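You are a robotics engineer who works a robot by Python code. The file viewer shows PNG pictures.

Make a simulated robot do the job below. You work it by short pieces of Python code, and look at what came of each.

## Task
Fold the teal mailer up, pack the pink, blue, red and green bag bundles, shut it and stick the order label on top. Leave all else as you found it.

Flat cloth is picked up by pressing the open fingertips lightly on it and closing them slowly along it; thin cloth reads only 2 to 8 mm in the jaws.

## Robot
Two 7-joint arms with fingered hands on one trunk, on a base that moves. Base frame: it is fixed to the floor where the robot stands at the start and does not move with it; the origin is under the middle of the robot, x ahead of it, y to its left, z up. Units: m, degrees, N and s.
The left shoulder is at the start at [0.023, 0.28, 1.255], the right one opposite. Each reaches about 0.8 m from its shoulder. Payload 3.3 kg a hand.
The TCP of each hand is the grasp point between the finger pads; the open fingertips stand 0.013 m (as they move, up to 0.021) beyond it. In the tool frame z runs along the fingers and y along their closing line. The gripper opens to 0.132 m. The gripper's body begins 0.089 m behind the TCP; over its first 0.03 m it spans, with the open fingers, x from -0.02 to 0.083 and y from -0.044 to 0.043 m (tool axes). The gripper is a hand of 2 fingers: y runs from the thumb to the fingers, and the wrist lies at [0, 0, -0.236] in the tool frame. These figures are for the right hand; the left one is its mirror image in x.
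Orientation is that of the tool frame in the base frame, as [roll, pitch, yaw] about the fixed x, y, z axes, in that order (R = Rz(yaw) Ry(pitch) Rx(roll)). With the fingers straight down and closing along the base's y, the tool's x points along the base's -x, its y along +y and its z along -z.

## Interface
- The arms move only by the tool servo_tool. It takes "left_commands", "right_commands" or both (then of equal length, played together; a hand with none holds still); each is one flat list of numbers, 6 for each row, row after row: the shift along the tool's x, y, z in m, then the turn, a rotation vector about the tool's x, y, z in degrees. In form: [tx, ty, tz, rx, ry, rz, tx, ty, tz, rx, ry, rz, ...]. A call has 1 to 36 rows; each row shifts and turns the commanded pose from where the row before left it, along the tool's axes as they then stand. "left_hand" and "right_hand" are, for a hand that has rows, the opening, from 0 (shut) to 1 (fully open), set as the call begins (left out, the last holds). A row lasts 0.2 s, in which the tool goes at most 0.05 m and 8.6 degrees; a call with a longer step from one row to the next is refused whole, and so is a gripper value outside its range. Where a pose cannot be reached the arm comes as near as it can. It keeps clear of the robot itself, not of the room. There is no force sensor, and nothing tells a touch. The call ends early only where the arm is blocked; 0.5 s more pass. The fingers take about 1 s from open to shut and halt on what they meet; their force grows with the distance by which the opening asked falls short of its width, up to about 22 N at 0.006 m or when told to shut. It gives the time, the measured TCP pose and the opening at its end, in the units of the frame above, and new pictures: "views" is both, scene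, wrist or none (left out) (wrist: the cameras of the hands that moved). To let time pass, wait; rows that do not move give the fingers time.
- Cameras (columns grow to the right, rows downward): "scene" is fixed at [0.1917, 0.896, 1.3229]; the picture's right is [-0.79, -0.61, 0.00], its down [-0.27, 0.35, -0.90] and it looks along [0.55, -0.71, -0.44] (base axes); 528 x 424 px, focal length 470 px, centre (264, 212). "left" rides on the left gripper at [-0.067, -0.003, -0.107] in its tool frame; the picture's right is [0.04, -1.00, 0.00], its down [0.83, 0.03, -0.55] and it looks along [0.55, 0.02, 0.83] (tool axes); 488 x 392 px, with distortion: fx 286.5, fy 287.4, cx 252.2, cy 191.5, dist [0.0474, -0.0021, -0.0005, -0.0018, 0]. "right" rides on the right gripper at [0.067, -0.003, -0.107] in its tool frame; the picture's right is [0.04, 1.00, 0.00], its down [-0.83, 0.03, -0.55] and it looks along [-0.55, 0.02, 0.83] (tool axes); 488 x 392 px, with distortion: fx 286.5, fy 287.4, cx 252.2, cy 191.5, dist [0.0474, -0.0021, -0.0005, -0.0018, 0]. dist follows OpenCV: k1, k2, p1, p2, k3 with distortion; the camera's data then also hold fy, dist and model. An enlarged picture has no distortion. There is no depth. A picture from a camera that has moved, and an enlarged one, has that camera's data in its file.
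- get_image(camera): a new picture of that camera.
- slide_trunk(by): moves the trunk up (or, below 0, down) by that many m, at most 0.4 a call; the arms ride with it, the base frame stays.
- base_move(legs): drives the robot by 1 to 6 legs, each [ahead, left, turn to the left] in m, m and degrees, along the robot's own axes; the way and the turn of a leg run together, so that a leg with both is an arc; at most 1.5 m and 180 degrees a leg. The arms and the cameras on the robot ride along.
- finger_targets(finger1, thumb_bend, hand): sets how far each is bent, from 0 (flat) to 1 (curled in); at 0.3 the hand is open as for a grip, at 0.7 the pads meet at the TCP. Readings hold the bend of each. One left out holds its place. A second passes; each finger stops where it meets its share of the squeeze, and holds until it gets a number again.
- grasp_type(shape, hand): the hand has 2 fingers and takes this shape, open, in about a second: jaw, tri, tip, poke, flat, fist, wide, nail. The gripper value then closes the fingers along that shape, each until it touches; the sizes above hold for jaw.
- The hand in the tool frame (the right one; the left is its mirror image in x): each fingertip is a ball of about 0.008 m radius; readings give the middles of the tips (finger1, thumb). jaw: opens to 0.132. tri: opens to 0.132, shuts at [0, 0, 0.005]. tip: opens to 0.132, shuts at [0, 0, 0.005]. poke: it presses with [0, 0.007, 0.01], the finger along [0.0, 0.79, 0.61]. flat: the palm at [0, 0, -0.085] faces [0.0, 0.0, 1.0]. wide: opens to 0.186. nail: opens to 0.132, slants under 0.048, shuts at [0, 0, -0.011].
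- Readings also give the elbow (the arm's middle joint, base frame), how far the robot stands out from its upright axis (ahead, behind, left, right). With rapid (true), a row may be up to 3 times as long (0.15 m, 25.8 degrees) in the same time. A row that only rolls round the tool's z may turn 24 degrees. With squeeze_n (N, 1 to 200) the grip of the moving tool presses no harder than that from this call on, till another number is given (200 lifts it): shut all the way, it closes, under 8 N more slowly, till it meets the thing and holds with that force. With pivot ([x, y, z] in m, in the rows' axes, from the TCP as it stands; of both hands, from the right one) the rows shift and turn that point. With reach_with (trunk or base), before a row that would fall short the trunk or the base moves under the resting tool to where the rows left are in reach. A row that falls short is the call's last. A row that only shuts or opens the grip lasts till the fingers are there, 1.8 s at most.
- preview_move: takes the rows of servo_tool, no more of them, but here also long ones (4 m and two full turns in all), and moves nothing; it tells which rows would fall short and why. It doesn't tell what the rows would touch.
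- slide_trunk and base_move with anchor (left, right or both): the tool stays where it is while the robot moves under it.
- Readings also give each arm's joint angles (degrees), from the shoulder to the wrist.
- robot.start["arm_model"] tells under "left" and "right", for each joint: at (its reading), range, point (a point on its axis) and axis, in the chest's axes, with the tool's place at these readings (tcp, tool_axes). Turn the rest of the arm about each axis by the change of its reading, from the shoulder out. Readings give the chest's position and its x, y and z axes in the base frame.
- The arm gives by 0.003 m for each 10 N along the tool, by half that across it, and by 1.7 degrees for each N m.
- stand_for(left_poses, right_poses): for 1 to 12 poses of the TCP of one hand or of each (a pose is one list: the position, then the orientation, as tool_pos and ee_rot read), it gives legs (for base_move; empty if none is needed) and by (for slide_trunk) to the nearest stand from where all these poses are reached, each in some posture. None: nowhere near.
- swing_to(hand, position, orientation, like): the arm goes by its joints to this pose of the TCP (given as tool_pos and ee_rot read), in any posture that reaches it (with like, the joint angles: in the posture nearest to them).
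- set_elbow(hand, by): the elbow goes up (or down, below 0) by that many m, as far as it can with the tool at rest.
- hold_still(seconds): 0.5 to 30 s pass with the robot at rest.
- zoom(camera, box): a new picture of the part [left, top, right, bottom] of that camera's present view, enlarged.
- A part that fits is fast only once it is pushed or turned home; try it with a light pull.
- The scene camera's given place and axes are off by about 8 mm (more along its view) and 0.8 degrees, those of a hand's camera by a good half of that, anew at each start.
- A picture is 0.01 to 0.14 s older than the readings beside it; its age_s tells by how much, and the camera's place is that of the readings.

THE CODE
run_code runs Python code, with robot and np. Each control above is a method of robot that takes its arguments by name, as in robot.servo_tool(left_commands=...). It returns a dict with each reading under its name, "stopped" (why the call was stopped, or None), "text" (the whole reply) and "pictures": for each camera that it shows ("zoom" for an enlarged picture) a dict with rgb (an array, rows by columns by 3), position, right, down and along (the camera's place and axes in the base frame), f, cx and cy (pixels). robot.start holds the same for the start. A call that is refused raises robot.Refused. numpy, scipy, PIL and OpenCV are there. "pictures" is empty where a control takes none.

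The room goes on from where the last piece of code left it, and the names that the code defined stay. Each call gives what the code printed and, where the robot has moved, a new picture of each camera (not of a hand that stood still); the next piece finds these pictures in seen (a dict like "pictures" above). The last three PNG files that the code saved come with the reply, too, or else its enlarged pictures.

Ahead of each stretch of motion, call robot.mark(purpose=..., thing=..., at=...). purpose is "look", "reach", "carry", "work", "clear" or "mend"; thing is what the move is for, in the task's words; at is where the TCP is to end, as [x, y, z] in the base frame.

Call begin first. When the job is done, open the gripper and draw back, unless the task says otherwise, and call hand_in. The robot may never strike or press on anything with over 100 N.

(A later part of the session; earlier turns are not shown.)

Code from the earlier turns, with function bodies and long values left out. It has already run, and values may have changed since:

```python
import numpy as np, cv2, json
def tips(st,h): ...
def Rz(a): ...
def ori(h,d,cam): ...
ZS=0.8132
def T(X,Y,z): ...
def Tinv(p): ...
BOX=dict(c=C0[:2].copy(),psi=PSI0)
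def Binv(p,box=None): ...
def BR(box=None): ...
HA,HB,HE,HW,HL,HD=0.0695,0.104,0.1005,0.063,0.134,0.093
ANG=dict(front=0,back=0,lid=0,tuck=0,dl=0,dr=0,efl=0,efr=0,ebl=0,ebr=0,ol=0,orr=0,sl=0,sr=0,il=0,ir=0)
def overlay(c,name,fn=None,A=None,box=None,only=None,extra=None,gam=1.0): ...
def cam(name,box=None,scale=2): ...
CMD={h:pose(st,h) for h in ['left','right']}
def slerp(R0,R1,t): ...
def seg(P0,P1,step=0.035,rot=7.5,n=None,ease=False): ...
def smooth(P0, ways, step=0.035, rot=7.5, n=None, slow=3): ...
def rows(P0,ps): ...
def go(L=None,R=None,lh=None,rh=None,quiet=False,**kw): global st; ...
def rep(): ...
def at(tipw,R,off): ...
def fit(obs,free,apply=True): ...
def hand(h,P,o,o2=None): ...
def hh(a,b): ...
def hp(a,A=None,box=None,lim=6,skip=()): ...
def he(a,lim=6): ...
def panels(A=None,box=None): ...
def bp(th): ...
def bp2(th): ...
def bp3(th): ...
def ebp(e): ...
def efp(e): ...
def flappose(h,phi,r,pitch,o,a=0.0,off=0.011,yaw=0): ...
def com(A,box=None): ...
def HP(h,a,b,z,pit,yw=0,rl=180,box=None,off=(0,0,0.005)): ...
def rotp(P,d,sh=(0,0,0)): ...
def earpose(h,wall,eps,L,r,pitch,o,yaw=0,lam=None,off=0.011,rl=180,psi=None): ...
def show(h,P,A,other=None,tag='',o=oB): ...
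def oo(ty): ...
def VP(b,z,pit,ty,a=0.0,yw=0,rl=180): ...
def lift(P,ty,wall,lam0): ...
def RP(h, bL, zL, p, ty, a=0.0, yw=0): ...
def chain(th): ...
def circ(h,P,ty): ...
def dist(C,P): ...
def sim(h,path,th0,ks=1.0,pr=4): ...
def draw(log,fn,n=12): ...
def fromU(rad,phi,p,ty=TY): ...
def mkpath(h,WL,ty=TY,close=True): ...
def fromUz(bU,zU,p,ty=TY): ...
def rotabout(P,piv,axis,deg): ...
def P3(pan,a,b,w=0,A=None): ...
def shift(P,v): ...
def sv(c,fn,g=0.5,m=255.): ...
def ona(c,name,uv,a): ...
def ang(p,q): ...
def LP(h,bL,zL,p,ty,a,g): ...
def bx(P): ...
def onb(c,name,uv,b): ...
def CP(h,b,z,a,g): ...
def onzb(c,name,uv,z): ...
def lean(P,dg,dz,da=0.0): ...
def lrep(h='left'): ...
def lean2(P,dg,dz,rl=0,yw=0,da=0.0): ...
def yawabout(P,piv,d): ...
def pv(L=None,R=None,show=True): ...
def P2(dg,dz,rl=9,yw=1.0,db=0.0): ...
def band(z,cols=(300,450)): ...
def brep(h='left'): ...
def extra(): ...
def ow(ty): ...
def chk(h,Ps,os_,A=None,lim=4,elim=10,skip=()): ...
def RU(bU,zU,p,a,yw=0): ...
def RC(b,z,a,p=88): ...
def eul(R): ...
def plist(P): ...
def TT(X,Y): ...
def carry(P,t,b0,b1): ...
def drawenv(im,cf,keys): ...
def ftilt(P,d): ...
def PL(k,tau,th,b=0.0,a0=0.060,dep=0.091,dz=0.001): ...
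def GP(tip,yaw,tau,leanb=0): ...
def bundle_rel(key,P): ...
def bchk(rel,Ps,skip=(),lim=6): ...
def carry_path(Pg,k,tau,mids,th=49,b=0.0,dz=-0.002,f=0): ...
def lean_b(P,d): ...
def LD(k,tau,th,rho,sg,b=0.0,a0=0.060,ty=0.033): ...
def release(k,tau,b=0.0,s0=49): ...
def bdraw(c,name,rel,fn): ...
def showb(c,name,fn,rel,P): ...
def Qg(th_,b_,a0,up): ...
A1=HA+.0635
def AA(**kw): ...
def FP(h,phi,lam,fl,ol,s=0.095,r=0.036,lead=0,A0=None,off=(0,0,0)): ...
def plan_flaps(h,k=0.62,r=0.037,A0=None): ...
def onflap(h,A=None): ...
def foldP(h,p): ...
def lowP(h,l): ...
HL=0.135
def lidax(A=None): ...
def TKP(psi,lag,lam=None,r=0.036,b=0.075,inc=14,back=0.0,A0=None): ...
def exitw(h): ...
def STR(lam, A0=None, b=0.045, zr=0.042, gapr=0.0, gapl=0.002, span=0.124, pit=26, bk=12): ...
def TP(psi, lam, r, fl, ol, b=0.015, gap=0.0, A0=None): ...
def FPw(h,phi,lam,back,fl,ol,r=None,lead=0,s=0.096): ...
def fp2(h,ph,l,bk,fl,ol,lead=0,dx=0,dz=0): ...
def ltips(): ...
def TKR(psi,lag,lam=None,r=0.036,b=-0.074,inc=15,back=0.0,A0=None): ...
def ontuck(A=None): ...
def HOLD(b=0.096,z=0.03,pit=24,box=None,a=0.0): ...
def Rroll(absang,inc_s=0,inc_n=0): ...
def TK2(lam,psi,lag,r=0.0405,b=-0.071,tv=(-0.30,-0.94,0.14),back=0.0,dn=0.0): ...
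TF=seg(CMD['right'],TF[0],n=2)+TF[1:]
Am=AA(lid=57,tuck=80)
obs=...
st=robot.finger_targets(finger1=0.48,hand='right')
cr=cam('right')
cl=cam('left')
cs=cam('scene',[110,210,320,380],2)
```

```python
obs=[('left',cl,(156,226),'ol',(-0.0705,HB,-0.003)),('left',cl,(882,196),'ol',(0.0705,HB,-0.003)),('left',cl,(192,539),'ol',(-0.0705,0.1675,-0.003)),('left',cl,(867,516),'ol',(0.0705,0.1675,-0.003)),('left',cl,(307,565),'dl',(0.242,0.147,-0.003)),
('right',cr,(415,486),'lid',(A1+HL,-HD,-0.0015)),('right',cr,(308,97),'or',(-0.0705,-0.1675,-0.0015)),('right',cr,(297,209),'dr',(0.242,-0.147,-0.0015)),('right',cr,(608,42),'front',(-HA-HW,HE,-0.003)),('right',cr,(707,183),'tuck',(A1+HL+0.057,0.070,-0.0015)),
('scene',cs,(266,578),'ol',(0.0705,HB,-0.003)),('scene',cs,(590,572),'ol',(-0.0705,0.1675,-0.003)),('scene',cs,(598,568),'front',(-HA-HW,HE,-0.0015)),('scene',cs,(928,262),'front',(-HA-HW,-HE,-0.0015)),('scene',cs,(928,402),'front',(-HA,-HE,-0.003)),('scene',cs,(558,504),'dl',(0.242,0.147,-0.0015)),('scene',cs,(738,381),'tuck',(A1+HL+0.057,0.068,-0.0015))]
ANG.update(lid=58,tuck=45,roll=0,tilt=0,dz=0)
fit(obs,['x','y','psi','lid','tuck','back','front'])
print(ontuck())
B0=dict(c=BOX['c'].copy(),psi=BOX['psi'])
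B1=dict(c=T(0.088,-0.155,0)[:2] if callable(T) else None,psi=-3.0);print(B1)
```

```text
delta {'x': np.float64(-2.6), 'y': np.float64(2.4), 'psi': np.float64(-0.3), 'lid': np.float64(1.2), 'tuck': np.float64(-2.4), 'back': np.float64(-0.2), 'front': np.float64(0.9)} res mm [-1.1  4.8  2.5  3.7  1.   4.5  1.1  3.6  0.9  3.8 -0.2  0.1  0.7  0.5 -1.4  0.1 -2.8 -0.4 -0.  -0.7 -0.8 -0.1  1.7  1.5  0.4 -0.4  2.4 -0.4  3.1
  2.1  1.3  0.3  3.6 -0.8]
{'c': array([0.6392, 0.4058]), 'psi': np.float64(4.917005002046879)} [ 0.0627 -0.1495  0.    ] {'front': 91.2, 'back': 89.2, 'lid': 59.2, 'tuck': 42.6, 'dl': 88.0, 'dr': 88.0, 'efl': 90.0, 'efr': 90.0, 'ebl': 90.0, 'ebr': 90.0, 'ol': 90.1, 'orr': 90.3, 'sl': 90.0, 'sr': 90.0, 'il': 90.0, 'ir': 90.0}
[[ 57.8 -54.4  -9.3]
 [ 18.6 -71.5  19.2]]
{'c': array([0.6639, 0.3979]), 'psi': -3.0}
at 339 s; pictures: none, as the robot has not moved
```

```python
def withbox(bx,f):
    sv_=dict(c=BOX['c'].copy(),psi=BOX['psi']);BOX.update(bx)
    try: return f()
    finally: BOX.update(sv_)
def carry(P,b0,b1):
    R_=Rz(b1['psi']-b0['psi']);return (np.array([*b1['c'],ZS])+R_@(P[0]-np.array([*b0['c'],ZS])),R_@P[1])
tR=-CMD['right'][1][:,2]
W1=[shift(CMD['right'],tR*d) for d in [0.015,0.035,0.055]]
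lam1,ps1=ANG['lid'],ANG['tuck']
Hv=withbox(B1,lambda:TP(ps1,lam1,0.045,14,42,b=0.02,gap=0.014))
eb1=Rz(B1['psi'])@np.array([0,1.,0])
W2=smooth(W1[-1],[(W1[-1][0]+np.array([0.0,-0.012,0.04]),slerp(W1[-1][1],Hv[1],0.35)),shift(Hv,-eb1*0.06+np.array([0,0,0.02])),Hv],n=11,slow=2)
us=[0.04,0.12,0.24,0.38,0.53,0.68,0.81,0.92,0.98,1,1]
Bs=[dict(c=B0['c']+(B1['c']-B0['c'])*u,psi=B0['psi']+(B1['psi']-B0['psi'])*u) for u in us]
L2=[carry(CMD['left'],B0,b) for b in Bs]
for P,b in zip(W2,Bs):
    r=hp(hand('right',P,0.1),ANG,box=b,lim=10)+he(hand('right',P,0.1),lim=20)
    if r: print(r)
print(he(hand('left',L2[-1],1.05),lim=15))
rr=np.array(rows(CMD['right'],W1+W2)).reshape(-1,6);print(np.round(np.linalg.norm(rr[:,3:],axis=1),1),np.round(np.linalg.norm(rr[:,:3],axis=1)*1000))
SEQ2=[(48,59,.045,15),(56,59,.044,17),(65,59,.043,19),(74,59,.0415,21),(83,59,.04,23),(92,59,.0385,25),(100,59,.037,27),(106,59.5,.036,28),(109,61,.035,29),(109,65,.034,30),(108,69,.033,30),(107,72,.032,30)]
PU=[withbox(B1,lambda:TP(x[0],x[1],x[2],x[3],42,b=0.02)) for x in SEQ2]
for x,P in zip(SEQ2,PU):
    print(x,hp(hand('right',P,0),AA(lid=x[1],tuck=x[0]),box=B1,lim=8),hh(hand('right',P,0),hand('left',L2[-1],1.05)),np.round(withbox(B1,lambda:Binv(P3('tuck',A1+HL+0.057,0,-0.003,AA(lid=x[1],tuck=x[0])))),4))
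print(np.round(Binv(P3('front',-HA-HW,0,0)),4))
print(pv([CMD['left']]*3+L2,W1+W2+PU))
```

```text
[('tuck', 'th tip', 10)]
[]
[0.  0.  0.  7.3 7.3 7.3 7.3 7.3 7.3 7.3 7.3 3.  0.  0. ] [15. 20. 20. 14. 14. 11. 15. 18. 18. 18. 20. 34. 23. 11.]
(48, 59, 0.045, 15) [('tuck', 'th tip', 0)] (115, 'th tip', 'f1 tip') [-0.0995  0.      0.1186]
(56, 59, 0.044, 17) [('tuck', 'th tip', 0)] (111, 'th tip', 'f1 tip') [-0.097   0.      0.1111]
(65, 59, 0.043, 19) [('tuck', 'th tip', 0)] (105, 'th tip', 'f1 tip') [-0.0929  0.      0.1031]
(74, 59, 0.0415, 21) [('tuck', 'th tip', 0)] (101, 'th tip', 'f1 tip') [-0.0876  0.      0.0959]
(83, 59, 0.04, 23) [('tuck', 'th tip', 0)] (97, 'f1 tip', 'f1 tip') [-0.0813  0.      0.0896]
(92, 59, 0.0385, 25) [('tuck', 'th tip', 0)] (93, 'f1 tip', 'f1 tip') [-0.074   0.      0.0844]
(100, 59, 0.037, 27) [('tuck', 'th tip', 0)] (91, 'f1 tip', 'f1 tip') [-0.0669  0.      0.0807]
(106, 59.5, 0.036, 28) [('tuck', 'th tip', 0)] (89, 'f1 tip', 'f1 tip') [-0.0615 -0.      0.0775]
(109, 61, 0.035, 29) [('tuck', 'th tip', 0)] (86, 'f1 tip', 'f1 tip') [-0.0589  0.      0.0733]
(109, 65, 0.034, 30) [('tuck', 'th tip', 0)] (80, 'f1 tip', 'f1 tip') [-0.0594  0.      0.0643]
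(108, 69, 0.033, 30) [('front', 'th tip', 6), ('tuck', 'th tip', 0)] (74, 'f1 tip', 'f1 tip') [-0.0603  0.      0.0553]
(107, 72, 0.032, 30) [('front', 'th tip', 0), ('tuck', 'th tip', 0)] (70, 'f1 tip', 'f1 tip') [-0.0607  0.      0.0485]
[-0.0667  0.      0.0615]
26 rows | ['every row is in reach']
True
at 339 s; pictures: scene
```

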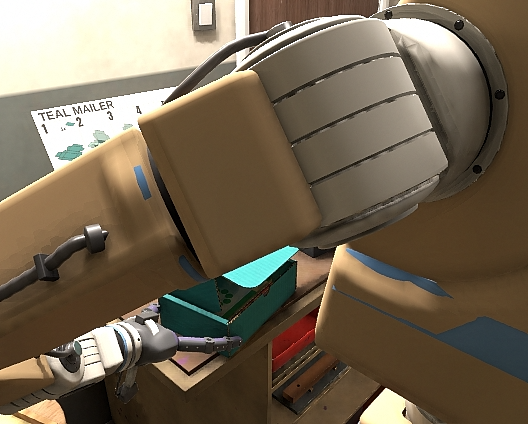

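```python
if pv([CMD['left']]*3+L2,W1+W2,show=False):
    if go(None,W1,quiet=True):
        robot.mark(purpose='reach',thing='tuck flap of the mailer lid (left hand slides the box back onto the board)',at=[float(x) for x in Hv[0]])
        go(L2,W2,rh=0.0)
        BOX.update(B1)
print(st['left_fingertips'],st['left_bend'])
cr=cam('right');cl=cam('left');cs=cam('scene',[110,200,320,370],2)
overlay(cr,'right','a.png',gam=0.55,only=['lid','tuck','or','ol','front']);overlay(cl,'left','b.png',gam=0.55,only=['lid','dl','tuck','ol']);overlay(cs,'scene','c.png',gam=0.7,only=['ol','front','or','lid','tuck'])
```

```text
t 343.1 chest [0.2544, 0.4226, 1.2569] stopped None
  left [0.6682 0.4931 0.8416] err mm [ 1.2 -1.6  1. ] deg [ 0.4 -0.4 -0.2] gap 0.1361 q [61.9, 36.5, -111.2, 68.7, -0.2, 41.9, -39.4] el [0.5258, 0.8285, 1.1297]
  right [0.5684 0.4213 0.9702] err mm [-1.1  1.8  1. ] deg [-0.  -0.1  0.1] gap 0.0 q [93.3, 22.4, -111.4, 122.0, -27.2, -20.2, 77.9] el [0.5118, 0.0267, 1.2627]
[[-0.0008, 0.0778, 0.002], [0.0003, -0.0747, 0.0047]] [0.26, 0.31]
at 343 s; pictures: scene, right, left, a.png, b.png, c.png
```

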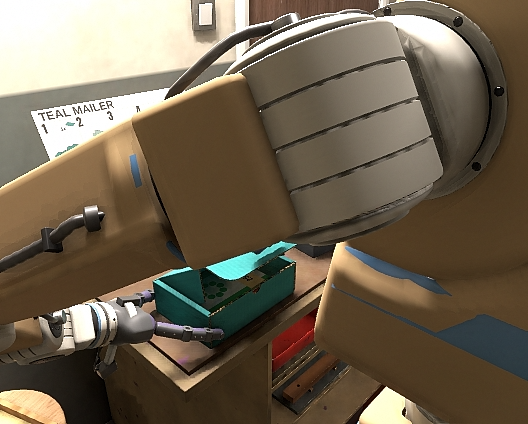

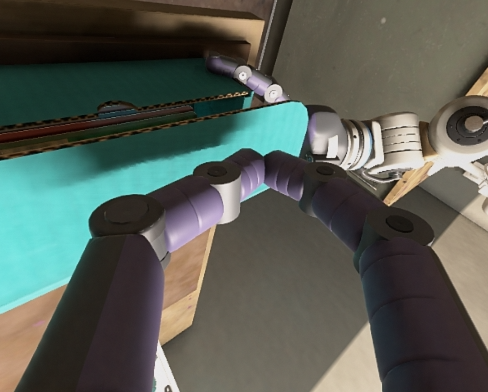

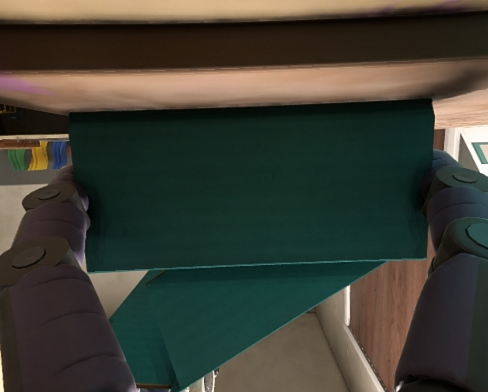

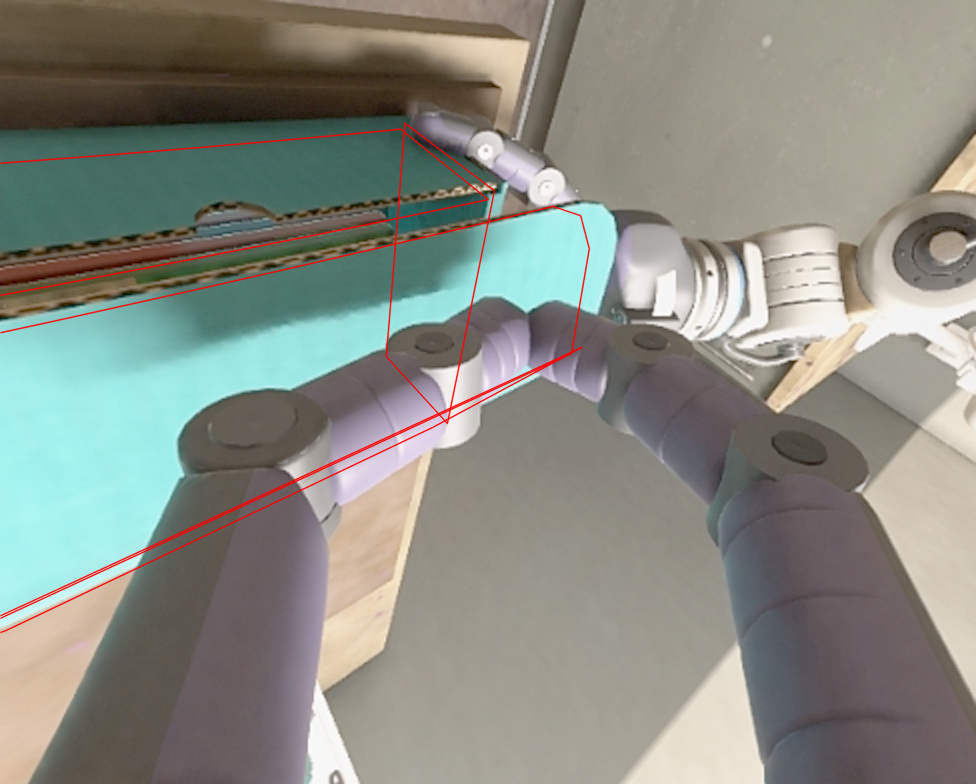

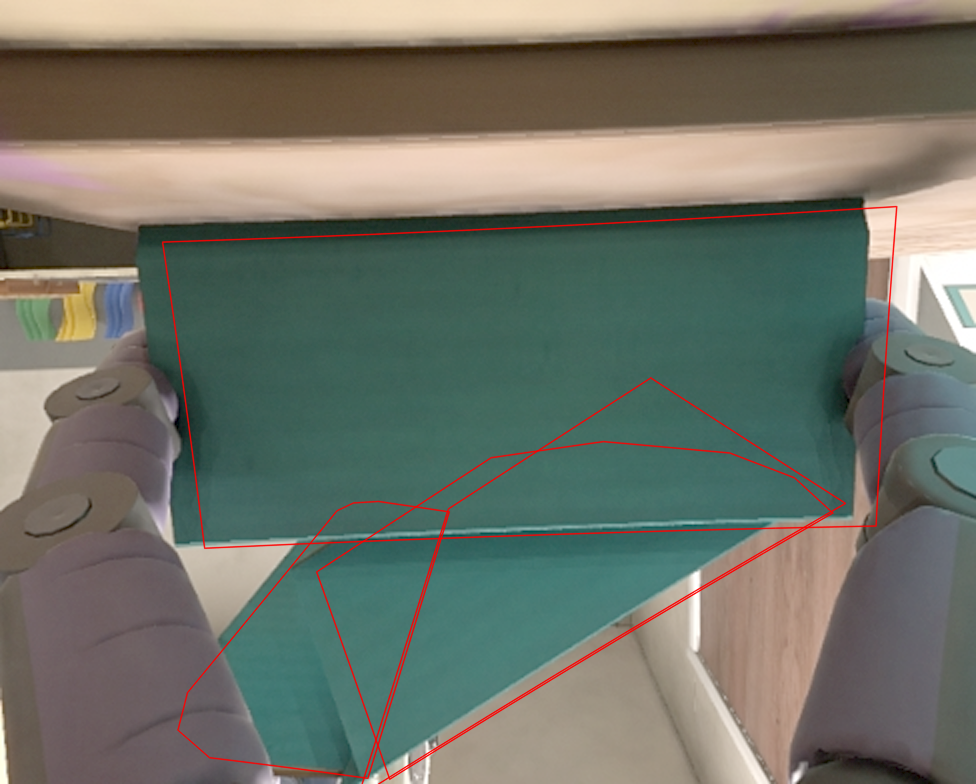

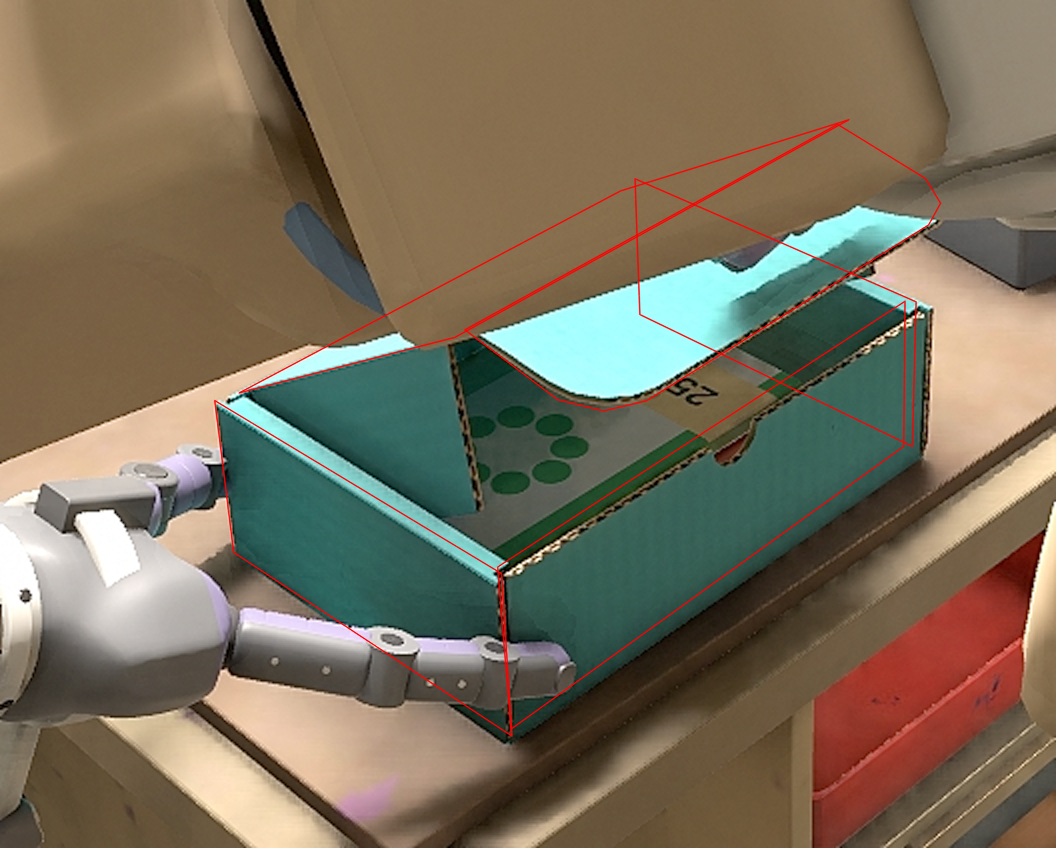

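```python
obs=[('left',cl,(139,227),'ol',(-0.0705,HB,-0.003)),('left',cl,(862,199),'ol',(0.0705,HB,-0.003)),('left',cl,(176,542),'ol',(-0.0705,0.1675,-0.003)),('left',cl,(851,515),'ol',(0.0705,0.1675,-0.003)),('left',cl,(292,566),'dl',(0.242,0.147,-0.003)),
('right',cr,(497,188),'front',(-HA-HW,HE,-0.0015)),('right',cr,(236,222),'front',(-HA-HW,0,-0.0015)),('right',cr,(407,117),'front',(-HA,HE,-0.003)),('right',cr,(570,203),'tuck',(A1+HL+0.057,0.068,-0.0015)),
('scene',cs,(216,406),'ol',(0.0705,0.1675,-0.003)),('scene',cs,(234,555),'ol',(0.0705,HB,-0.003)),('scene',cs,(508,574),'front',(-HA-HW,HE,-0.0015)),('scene',cs,(922,313),'front',(-HA-HW,-HE,-0.0015)),('scene',cs,(920,458),'front',(-HA,-HE,-0.003)),('scene',cs,(506,742),'ol',(-0.0705,HB,-0.003)),('scene',cs,(479,510),'dl',(0.242,0.147,-0.0015)),('scene',cs,(648,391),'tuck',(A1+HL+0.057,0.068,-0.0015))]
fit(obs,['x','y','psi','lid','tuck','back','front'])
print(ontuck())
overlay(cr,'right','a.png',gam=0.55,only=['lid','tuck','or','ol','front'])
```

```text
delta {'x': np.float64(-4.9), 'y': np.float64(-0.2), 'psi': np.float64(-1.3), 'lid': np.float64(1.3), 'tuck': np.float64(-4.7), 'back': np.float64(-0.9), 'front': np.float64(-1.2)} res mm [-0.8  3.2  5.6  1.8  1.3  3.9  3.7  3.3  2.8  2.9 -1.7 -0.6 -0.2  1.9 -1.7 -0.5  0.9 -0.3  0.4 -0.5  0.7  0.6 -0.2  0.6  1.  -0.4  1.3 -0.   0.7
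  1.5 -0.9  0.6  1.   0.7]
{'c': array([0.659 , 0.3976]), 'psi': np.float64(-4.2529266304752396)} [ 0.0831 -0.1557  0.    ] {'front': 90.0, 'back': 88.3, 'lid': 60.5, 'tuck': 37.9, 'dl': 88.0, 'dr': 88.0, 'efl': 90.0, 'efr': 90.0, 'ebl': 90.0, 'ebr': 90.0, 'ol': 90.1, 'orr': 90.3, 'sl': 90.0, 'sr': 90.0, 'il': 90.0, 'ir': 90.0}
[[ 44.6  26.3 -32.7]
 [ 44.6  17.1 -25.7]]
at 343 s; pictures: a.png
```

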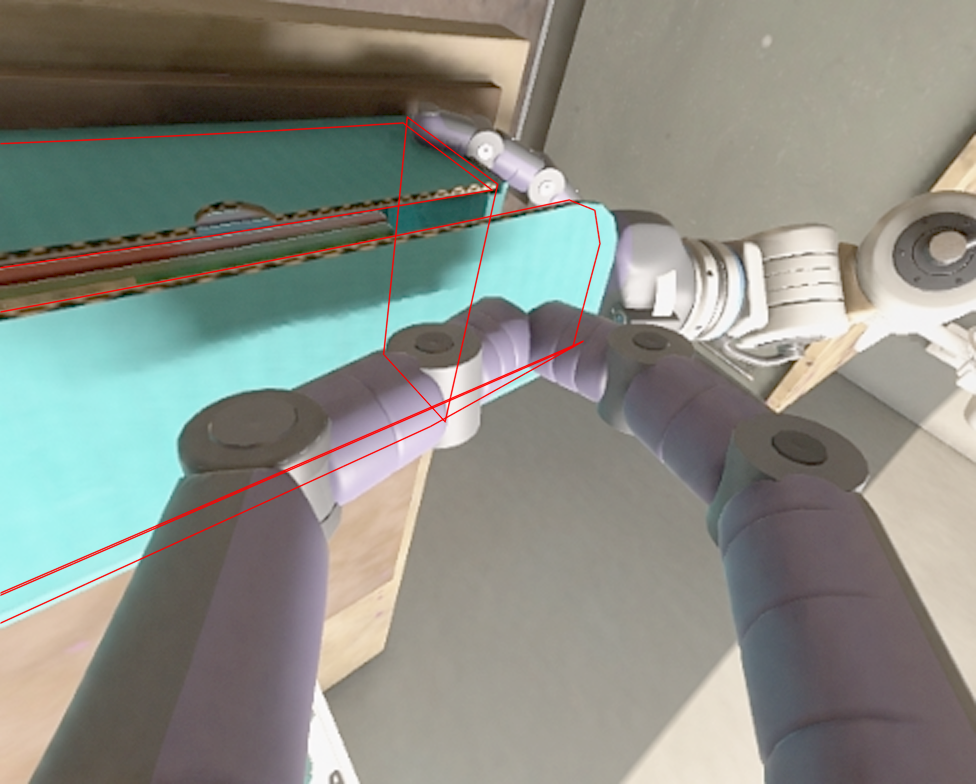

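```python
lamS=ANG['lid']
SEQ2=[(36,.046,15),(42,.0455,15.5),(50,.0445,17),(58,.043,18.5),(67,.0415,20),(75,.040,22)]
PU=[TP(x[0],lamS,x[1],x[2],42,b=0.014) for x in SEQ2]
PU=seg(CMD['right'],PU[0],n=2)+PU[1:]
robot.mark(purpose='work',thing='tuck flap of the mailer lid',at=[float(x) for x in TP(108,72,0.031,30,42,b=0.012)[0]])
if pv(None,PU,show=False): go(None,PU)
Am=AA(tuck=75);print(ontuck(Am),st['left_fingertips'])
cr=cam('right');cl=cam('left');cs=cam('scene',[110,200,320,370],2)
overlay(cr,'right','a.png',A=Am,gam=0.55,only=['lid','tuck','or','ol','front']);overlay(cl,'left','b.png',A=Am,gam=0.55,only=['lid','dl','tuck','ol']);overlay(cs,'scene','c.png',A=Am,gam=0.7,only=['ol','front','or','lid','tuck','dl'])
```

```text
t 345.1 chest [0.2525, 0.4227, 1.2573] stopped None
  left [0.6681 0.4932 0.8413] err mm [ 1.1 -1.5  0.7] deg [ 0.4 -0.3 -0.2] gap 0.1354 q [61.8, 36.3, -111.2, 68.2, -0.3, 42.3, -39.3] el [0.5247, 0.827, 1.1296]
  right [0.5738 0.4147 0.9329] err mm [-1.8  0.2  1.5] deg [-0.1 -0.1 -0.2] gap 0.0 q [84.4, 23.3, -114.9, 121.9, -19.2, -33.1, 63.0] el [0.5061, 0.0236, 1.2154]
[[ 37.4  20.2 -22. ]
 [ 39.9  10.9 -16.9]] [[0.0001, 0.077, 0.0037], [0.0005, -0.075, 0.0026]]
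at 345 s; pictures: scene, right, a.png, b.png, c.png
```

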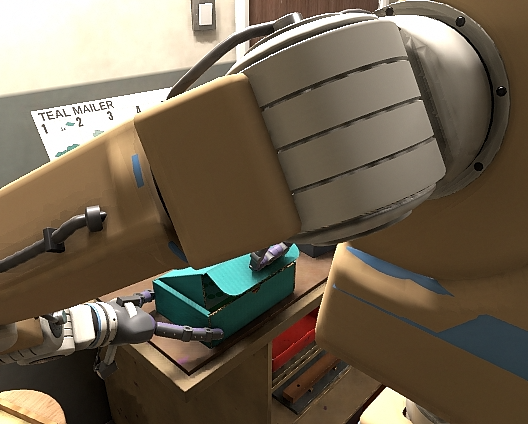

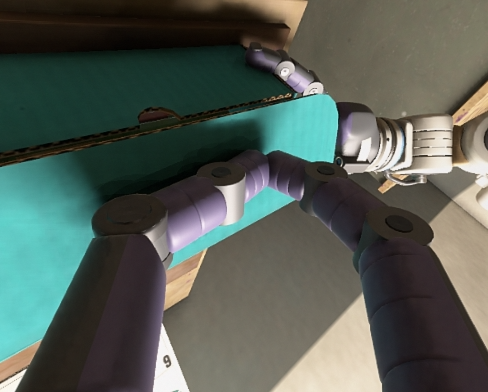

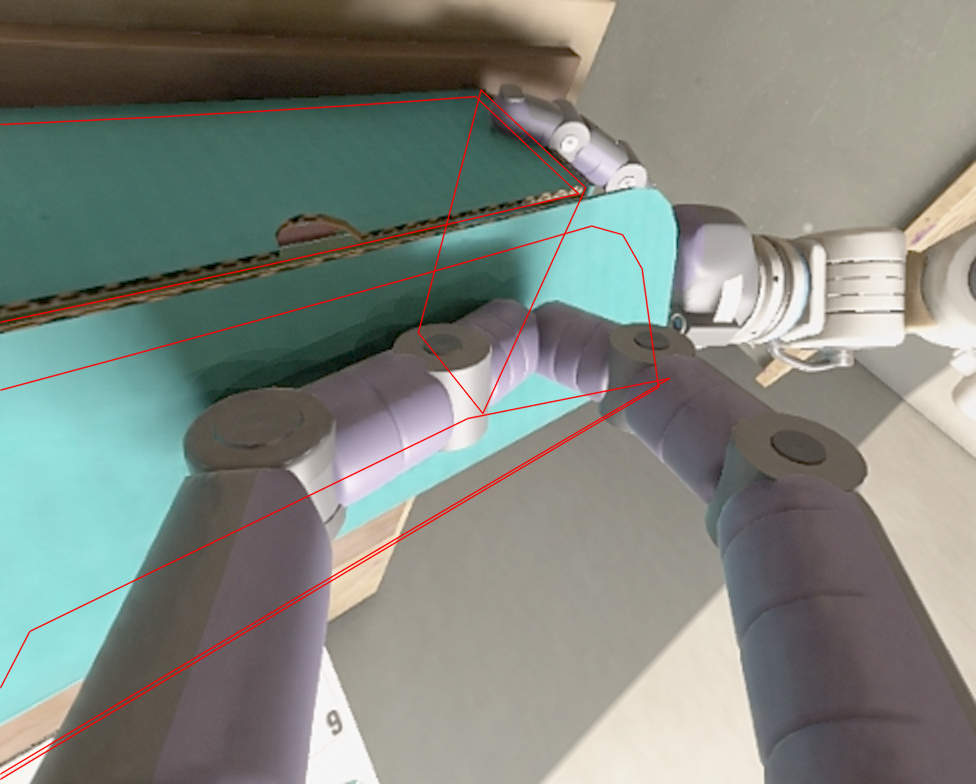

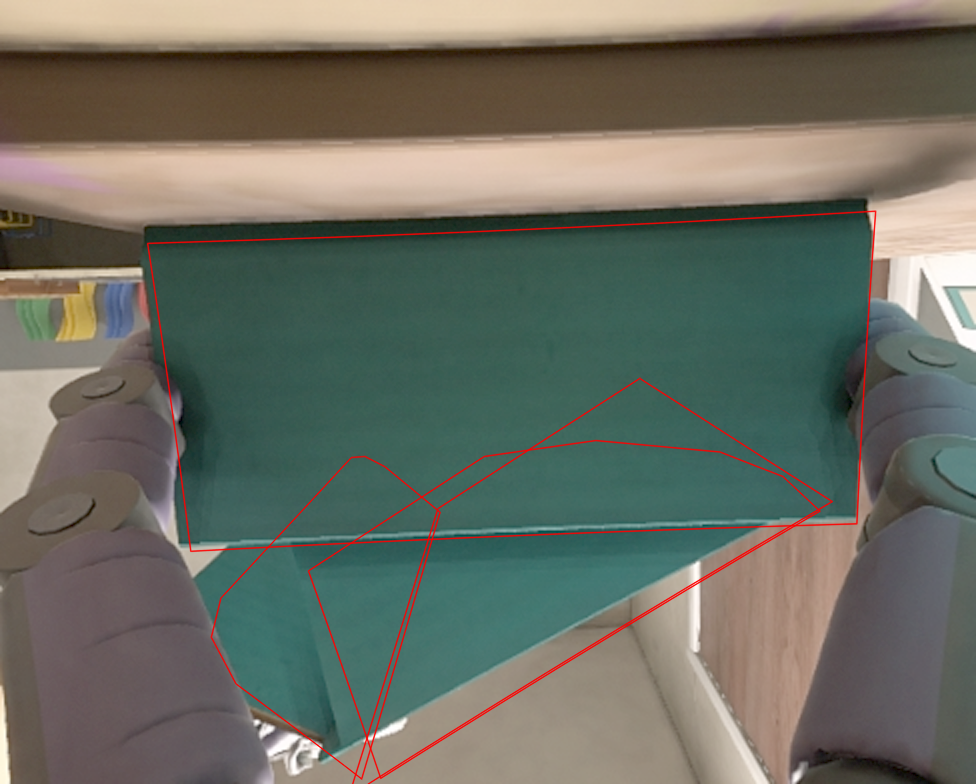

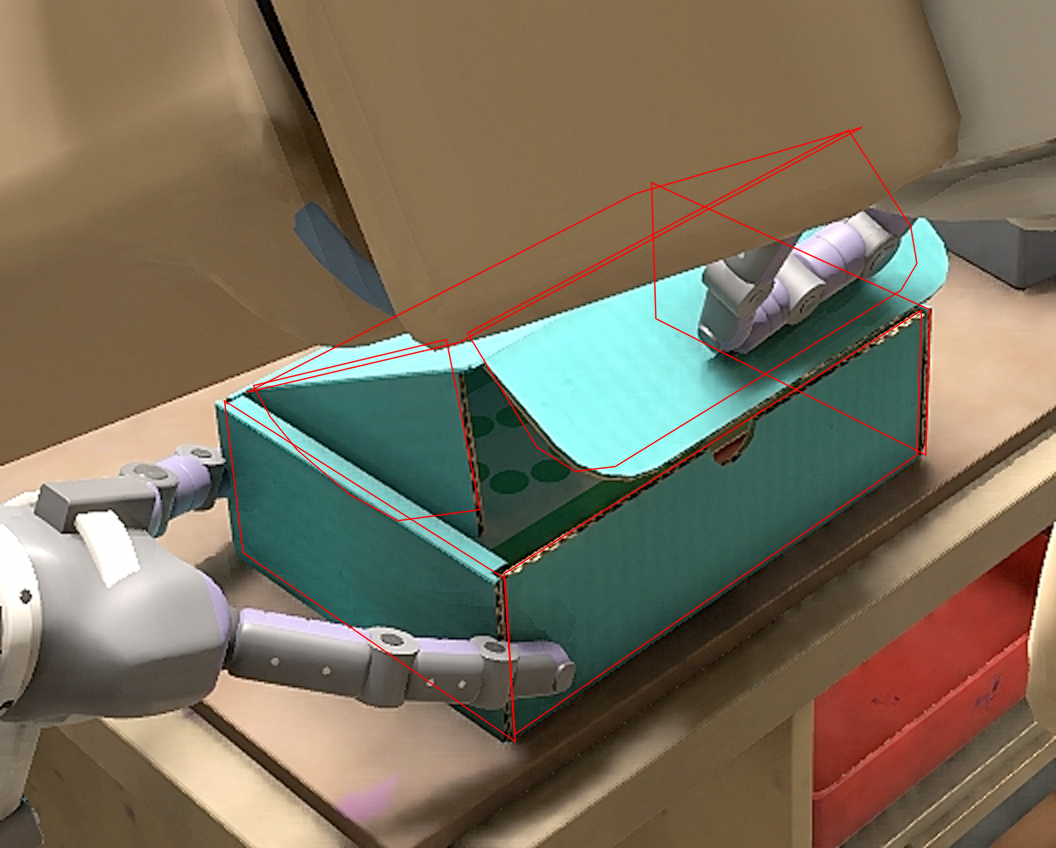

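```python
print(st['right_fingertips'],st['right_bend'])
obs=[('left',cl,(146,227),'ol',(-0.0705,HB,-0.003)),('left',cl,(866,200),'ol',(0.0705,HB,-0.003)),('left',cl,(180,543),'ol',(-0.0705,0.1675,-0.003)),('left',cl,(855,516),'ol',(0.0705,0.1675,-0.003)),('left',cl,(322,760),'lid',(A1+HL,HD,-0.0015)),
('right',cr,(583,190),'front',(-HA-HW,HE,-0.0015)),('right',cr,(320,246),'front',(-HA-HW,0,-0.0015)),('right',cr,(484,91),'front',(-HA,HE,-0.003)),('right',cr,(628,189),'tuck',(A1+HL+0.057,0.068,-0.0015)),
('scene',cs,(217,406),'ol',(0.0705,0.1675,-0.003)),('scene',cs,(234,555),'ol',(0.0705,HB,-0.003)),('scene',cs,(508,574),'front',(-HA-HW,HE,-0.0015)),('scene',cs,(920,313),'front',(-HA-HW,-HE,-0.0015)),('scene',cs,(918,458),'front',(-HA,-HE,-0.003)),('scene',cs,(506,742),'ol',(-0.0705,HB,-0.003)),('scene',cs,(482,535),'dl',(0.242,0.147,-0.0015)),('scene',cs,(646,475),'tuck',(A1+HL+0.057,0.068,-0.0015)),('scene',cs,(476,369),'lid',(A1+HL,HD,-0.0015)),('scene',cs,(930,296),'tuck',(A1+HL+0.057,-0.068,-0.0015))]
ANG.update(tuck=60,lid=64)
fit(obs,['x','y','psi','lid','tuck','back','front'])
print(ontuck());print('tip',np.round(Binv(P3('tuck',A1+HL+0.057,0,-0.003)),4),'wall',np.round(Binv(P3('front',-HA-HW,0,0)),4),[np.round(Binv(t),4) for t in tips(st,'right')])
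overlay(cr,'right','a.png',gam=0.55,only=['lid','tuck','or','ol','front']);overlay(cs,'scene','c.png',gam=0.7,only=['ol','front','or','lid','tuck','dl'])
```

```text
[[-0.0007, 0.0084, 0.0048], [-0.0003, -0.0023, 0.0028]] [0.7, 0.7]
delta {'x': np.float64(0.3), 'y': np.float64(0.1), 'psi': np.float64(0.1), 'lid': np.float64(-0.6), 'tuck': np.float64(-3.5), 'back': np.float64(1.2), 'front': np.float64(-0.3)} res mm [-1.8  3.5  5.1  2.1  0.8  3.7  3.1  3.6  1.1  3.4 -0.9 -0.1 -0.5  0.8 -2.9 -0.7 -0.7 -0.3 -0.2 -0.5  0.5  0.6 -0.1  0.7  1.7 -0.4  1.7 -0.1  0.5
  1.5 -0.3  0.6  1.5  0.2 -1.4  0.1  2.1  0. ]
{'c': array([0.6592, 0.3977]), 'psi': np.float64(-4.19752499456746)} [ 0.0834 -0.1556  0.    ] {'front': 89.7, 'back': 89.5, 'lid': 63.4, 'tuck': 56.5, 'dl': 88.0, 'dr': 88.0, 'efl': 90.0, 'efr': 90.0, 'ebl': 90.0, 'ebr': 90.0, 'ol': 90.1, 'orr': 90.3, 'sl': 90.0, 'sr': 90.0, 'il': 90.0, 'ir': 90.0}
[[ 32.5  20.1 -16.5]
 [ 33.7  10.8 -10.9]]
tip [-0.1005  0.      0.0968] wall [-0.0683  0.      0.0615] [array([-0.0865,  0.0201,  0.1219]), array([-0.0848,  0.0108,  0.1165])]
at 345 s; pictures: a.png, c.png
```

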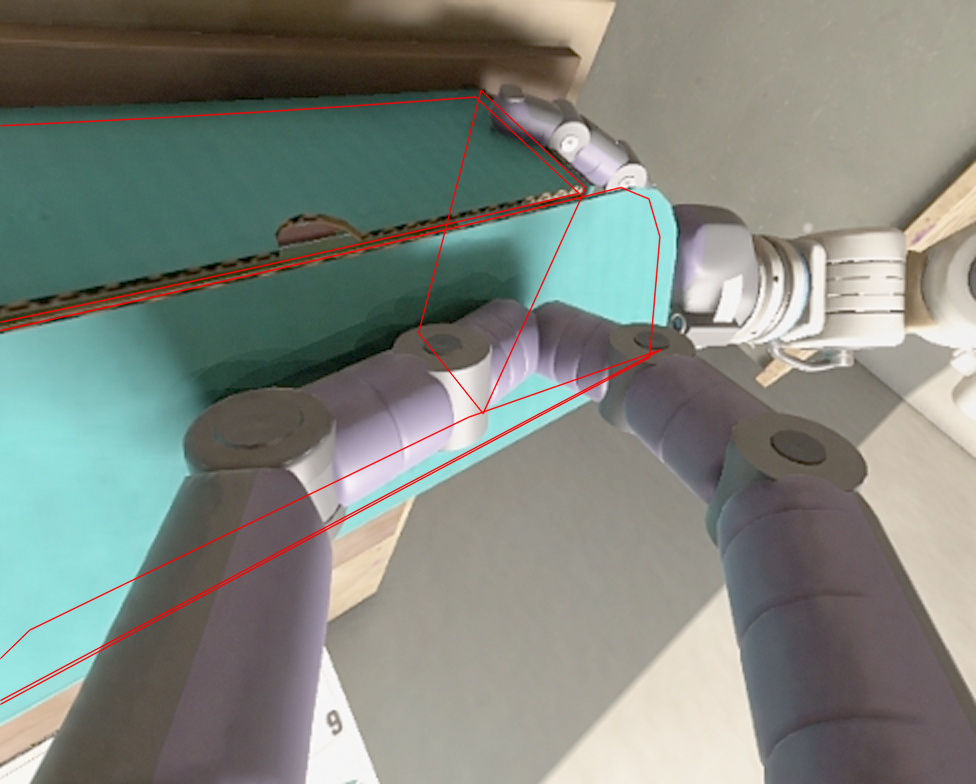

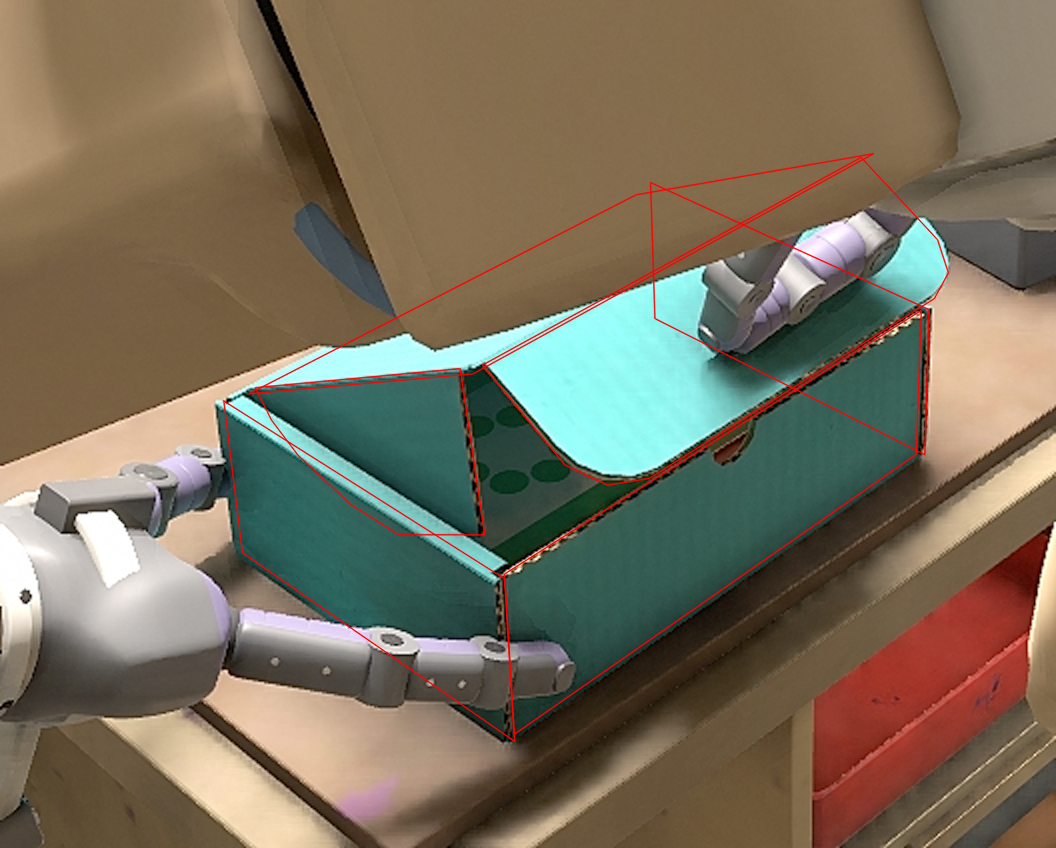

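```python
def TQ(psi,lam,r,fl,ol=42,b=0.010,dn=0.0105,da=0.0,toff=(0,-0.003,0.003)):
    A=AA(lid=lam,tuck=psi);M=panels(A)['tuck'][0];tp=(M@[A1+HL+r,b,-0.0015-dn,1])[:3]+BR()@np.array([da,0,0])
    f_,o_=np.radians(fl),np.radians(ol)
    t=BR()@np.array([-np.sin(f_)*np.cos(o_),-np.sin(o_),np.cos(f_)*np.cos(o_)])
    R=ori('right',-t,BR()@np.array([-np.cos(f_),0,-np.sin(f_)]))
    return at(tp-np.array([-0.0016,0,0.0013]),R,toff)
print(np.round((TQ(56.5,63.4,0.0337,22)[0]-CMD['right'][0])*1000,1))
SEQ2=[(61,63.2,.033,23,0),(67,63,.032,24.5,.0005),(73,62.6,.031,26,.001),(79,62.2,.030,27,.0015),(85,61.8,.029,28,.002)]
PU=[TQ(x[0],x[1],x[2],x[3],da=x[4]) for x in SEQ2]
print(np.round([Binv(P[0]) for P in [CMD['right']]+PU],4))
if pv(None,PU,show=False): go(None,PU)
Am=AA(tuck=85,lid=61.8);print(ontuck(Am),st['left_fingertips'],st['right_fingertips'])
cr=cam('right');cl=cam('left');cs=cam('scene',[110,200,320,370],2)
overlay(cr,'right','a.png',A=Am,gam=0.55,only=['lid','tuck','or','ol','front']);overlay(cl,'left','b.png',A=Am,gam=0.55,only=['lid','dl','tuck','ol']);overlay(cs,'scene','c.png',A=Am,gam=0.7,only=['ol','front','or','lid','tuck','dl'])
```

```text
[ 0.1 -0.3  0.6]
[[-0.0847  0.0106  0.1182]
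 [-0.0832  0.0103  0.117 ]
 [-0.0807  0.0103  0.1147]
 [-0.0778  0.0103  0.1132]
 [-0.0747  0.0103  0.112 ]
 [-0.0715  0.0103  0.111 ]]
t 346.5 chest [0.2522, 0.4226, 1.2573] stopped None
  left [0.6684 0.4931 0.8413] err mm [ 1.4 -1.6  0.7] deg [ 0.4 -0.3 -0.2] gap 0.1351 q [61.9, 36.2, -111.2, 68.1, -0.3, 42.3, -39.2] el [0.5251, 0.8286, 1.1291]
  right [0.586  0.4156 0.9266] err mm [-2.6  2.3  2.4] deg [0.1 0.1 0.2] gap 0.0 q [81.1, 24.1, -115.9, 120.7, -13.1, -37.0, 52.4] el [0.5001, 0.0203, 1.2005]
[[ 24.1  21.9 -15.7]
 [ 27.1  12.6 -10.8]] [[0.0001, 0.077, 0.0037], [0.0005, -0.075, 0.0026]] [[-0.0007, 0.0084, 0.0048], [-0.0003, -0.0023, 0.0028]]
at 347 s; pictures: scene, right, a.png, b.png, c.png
```

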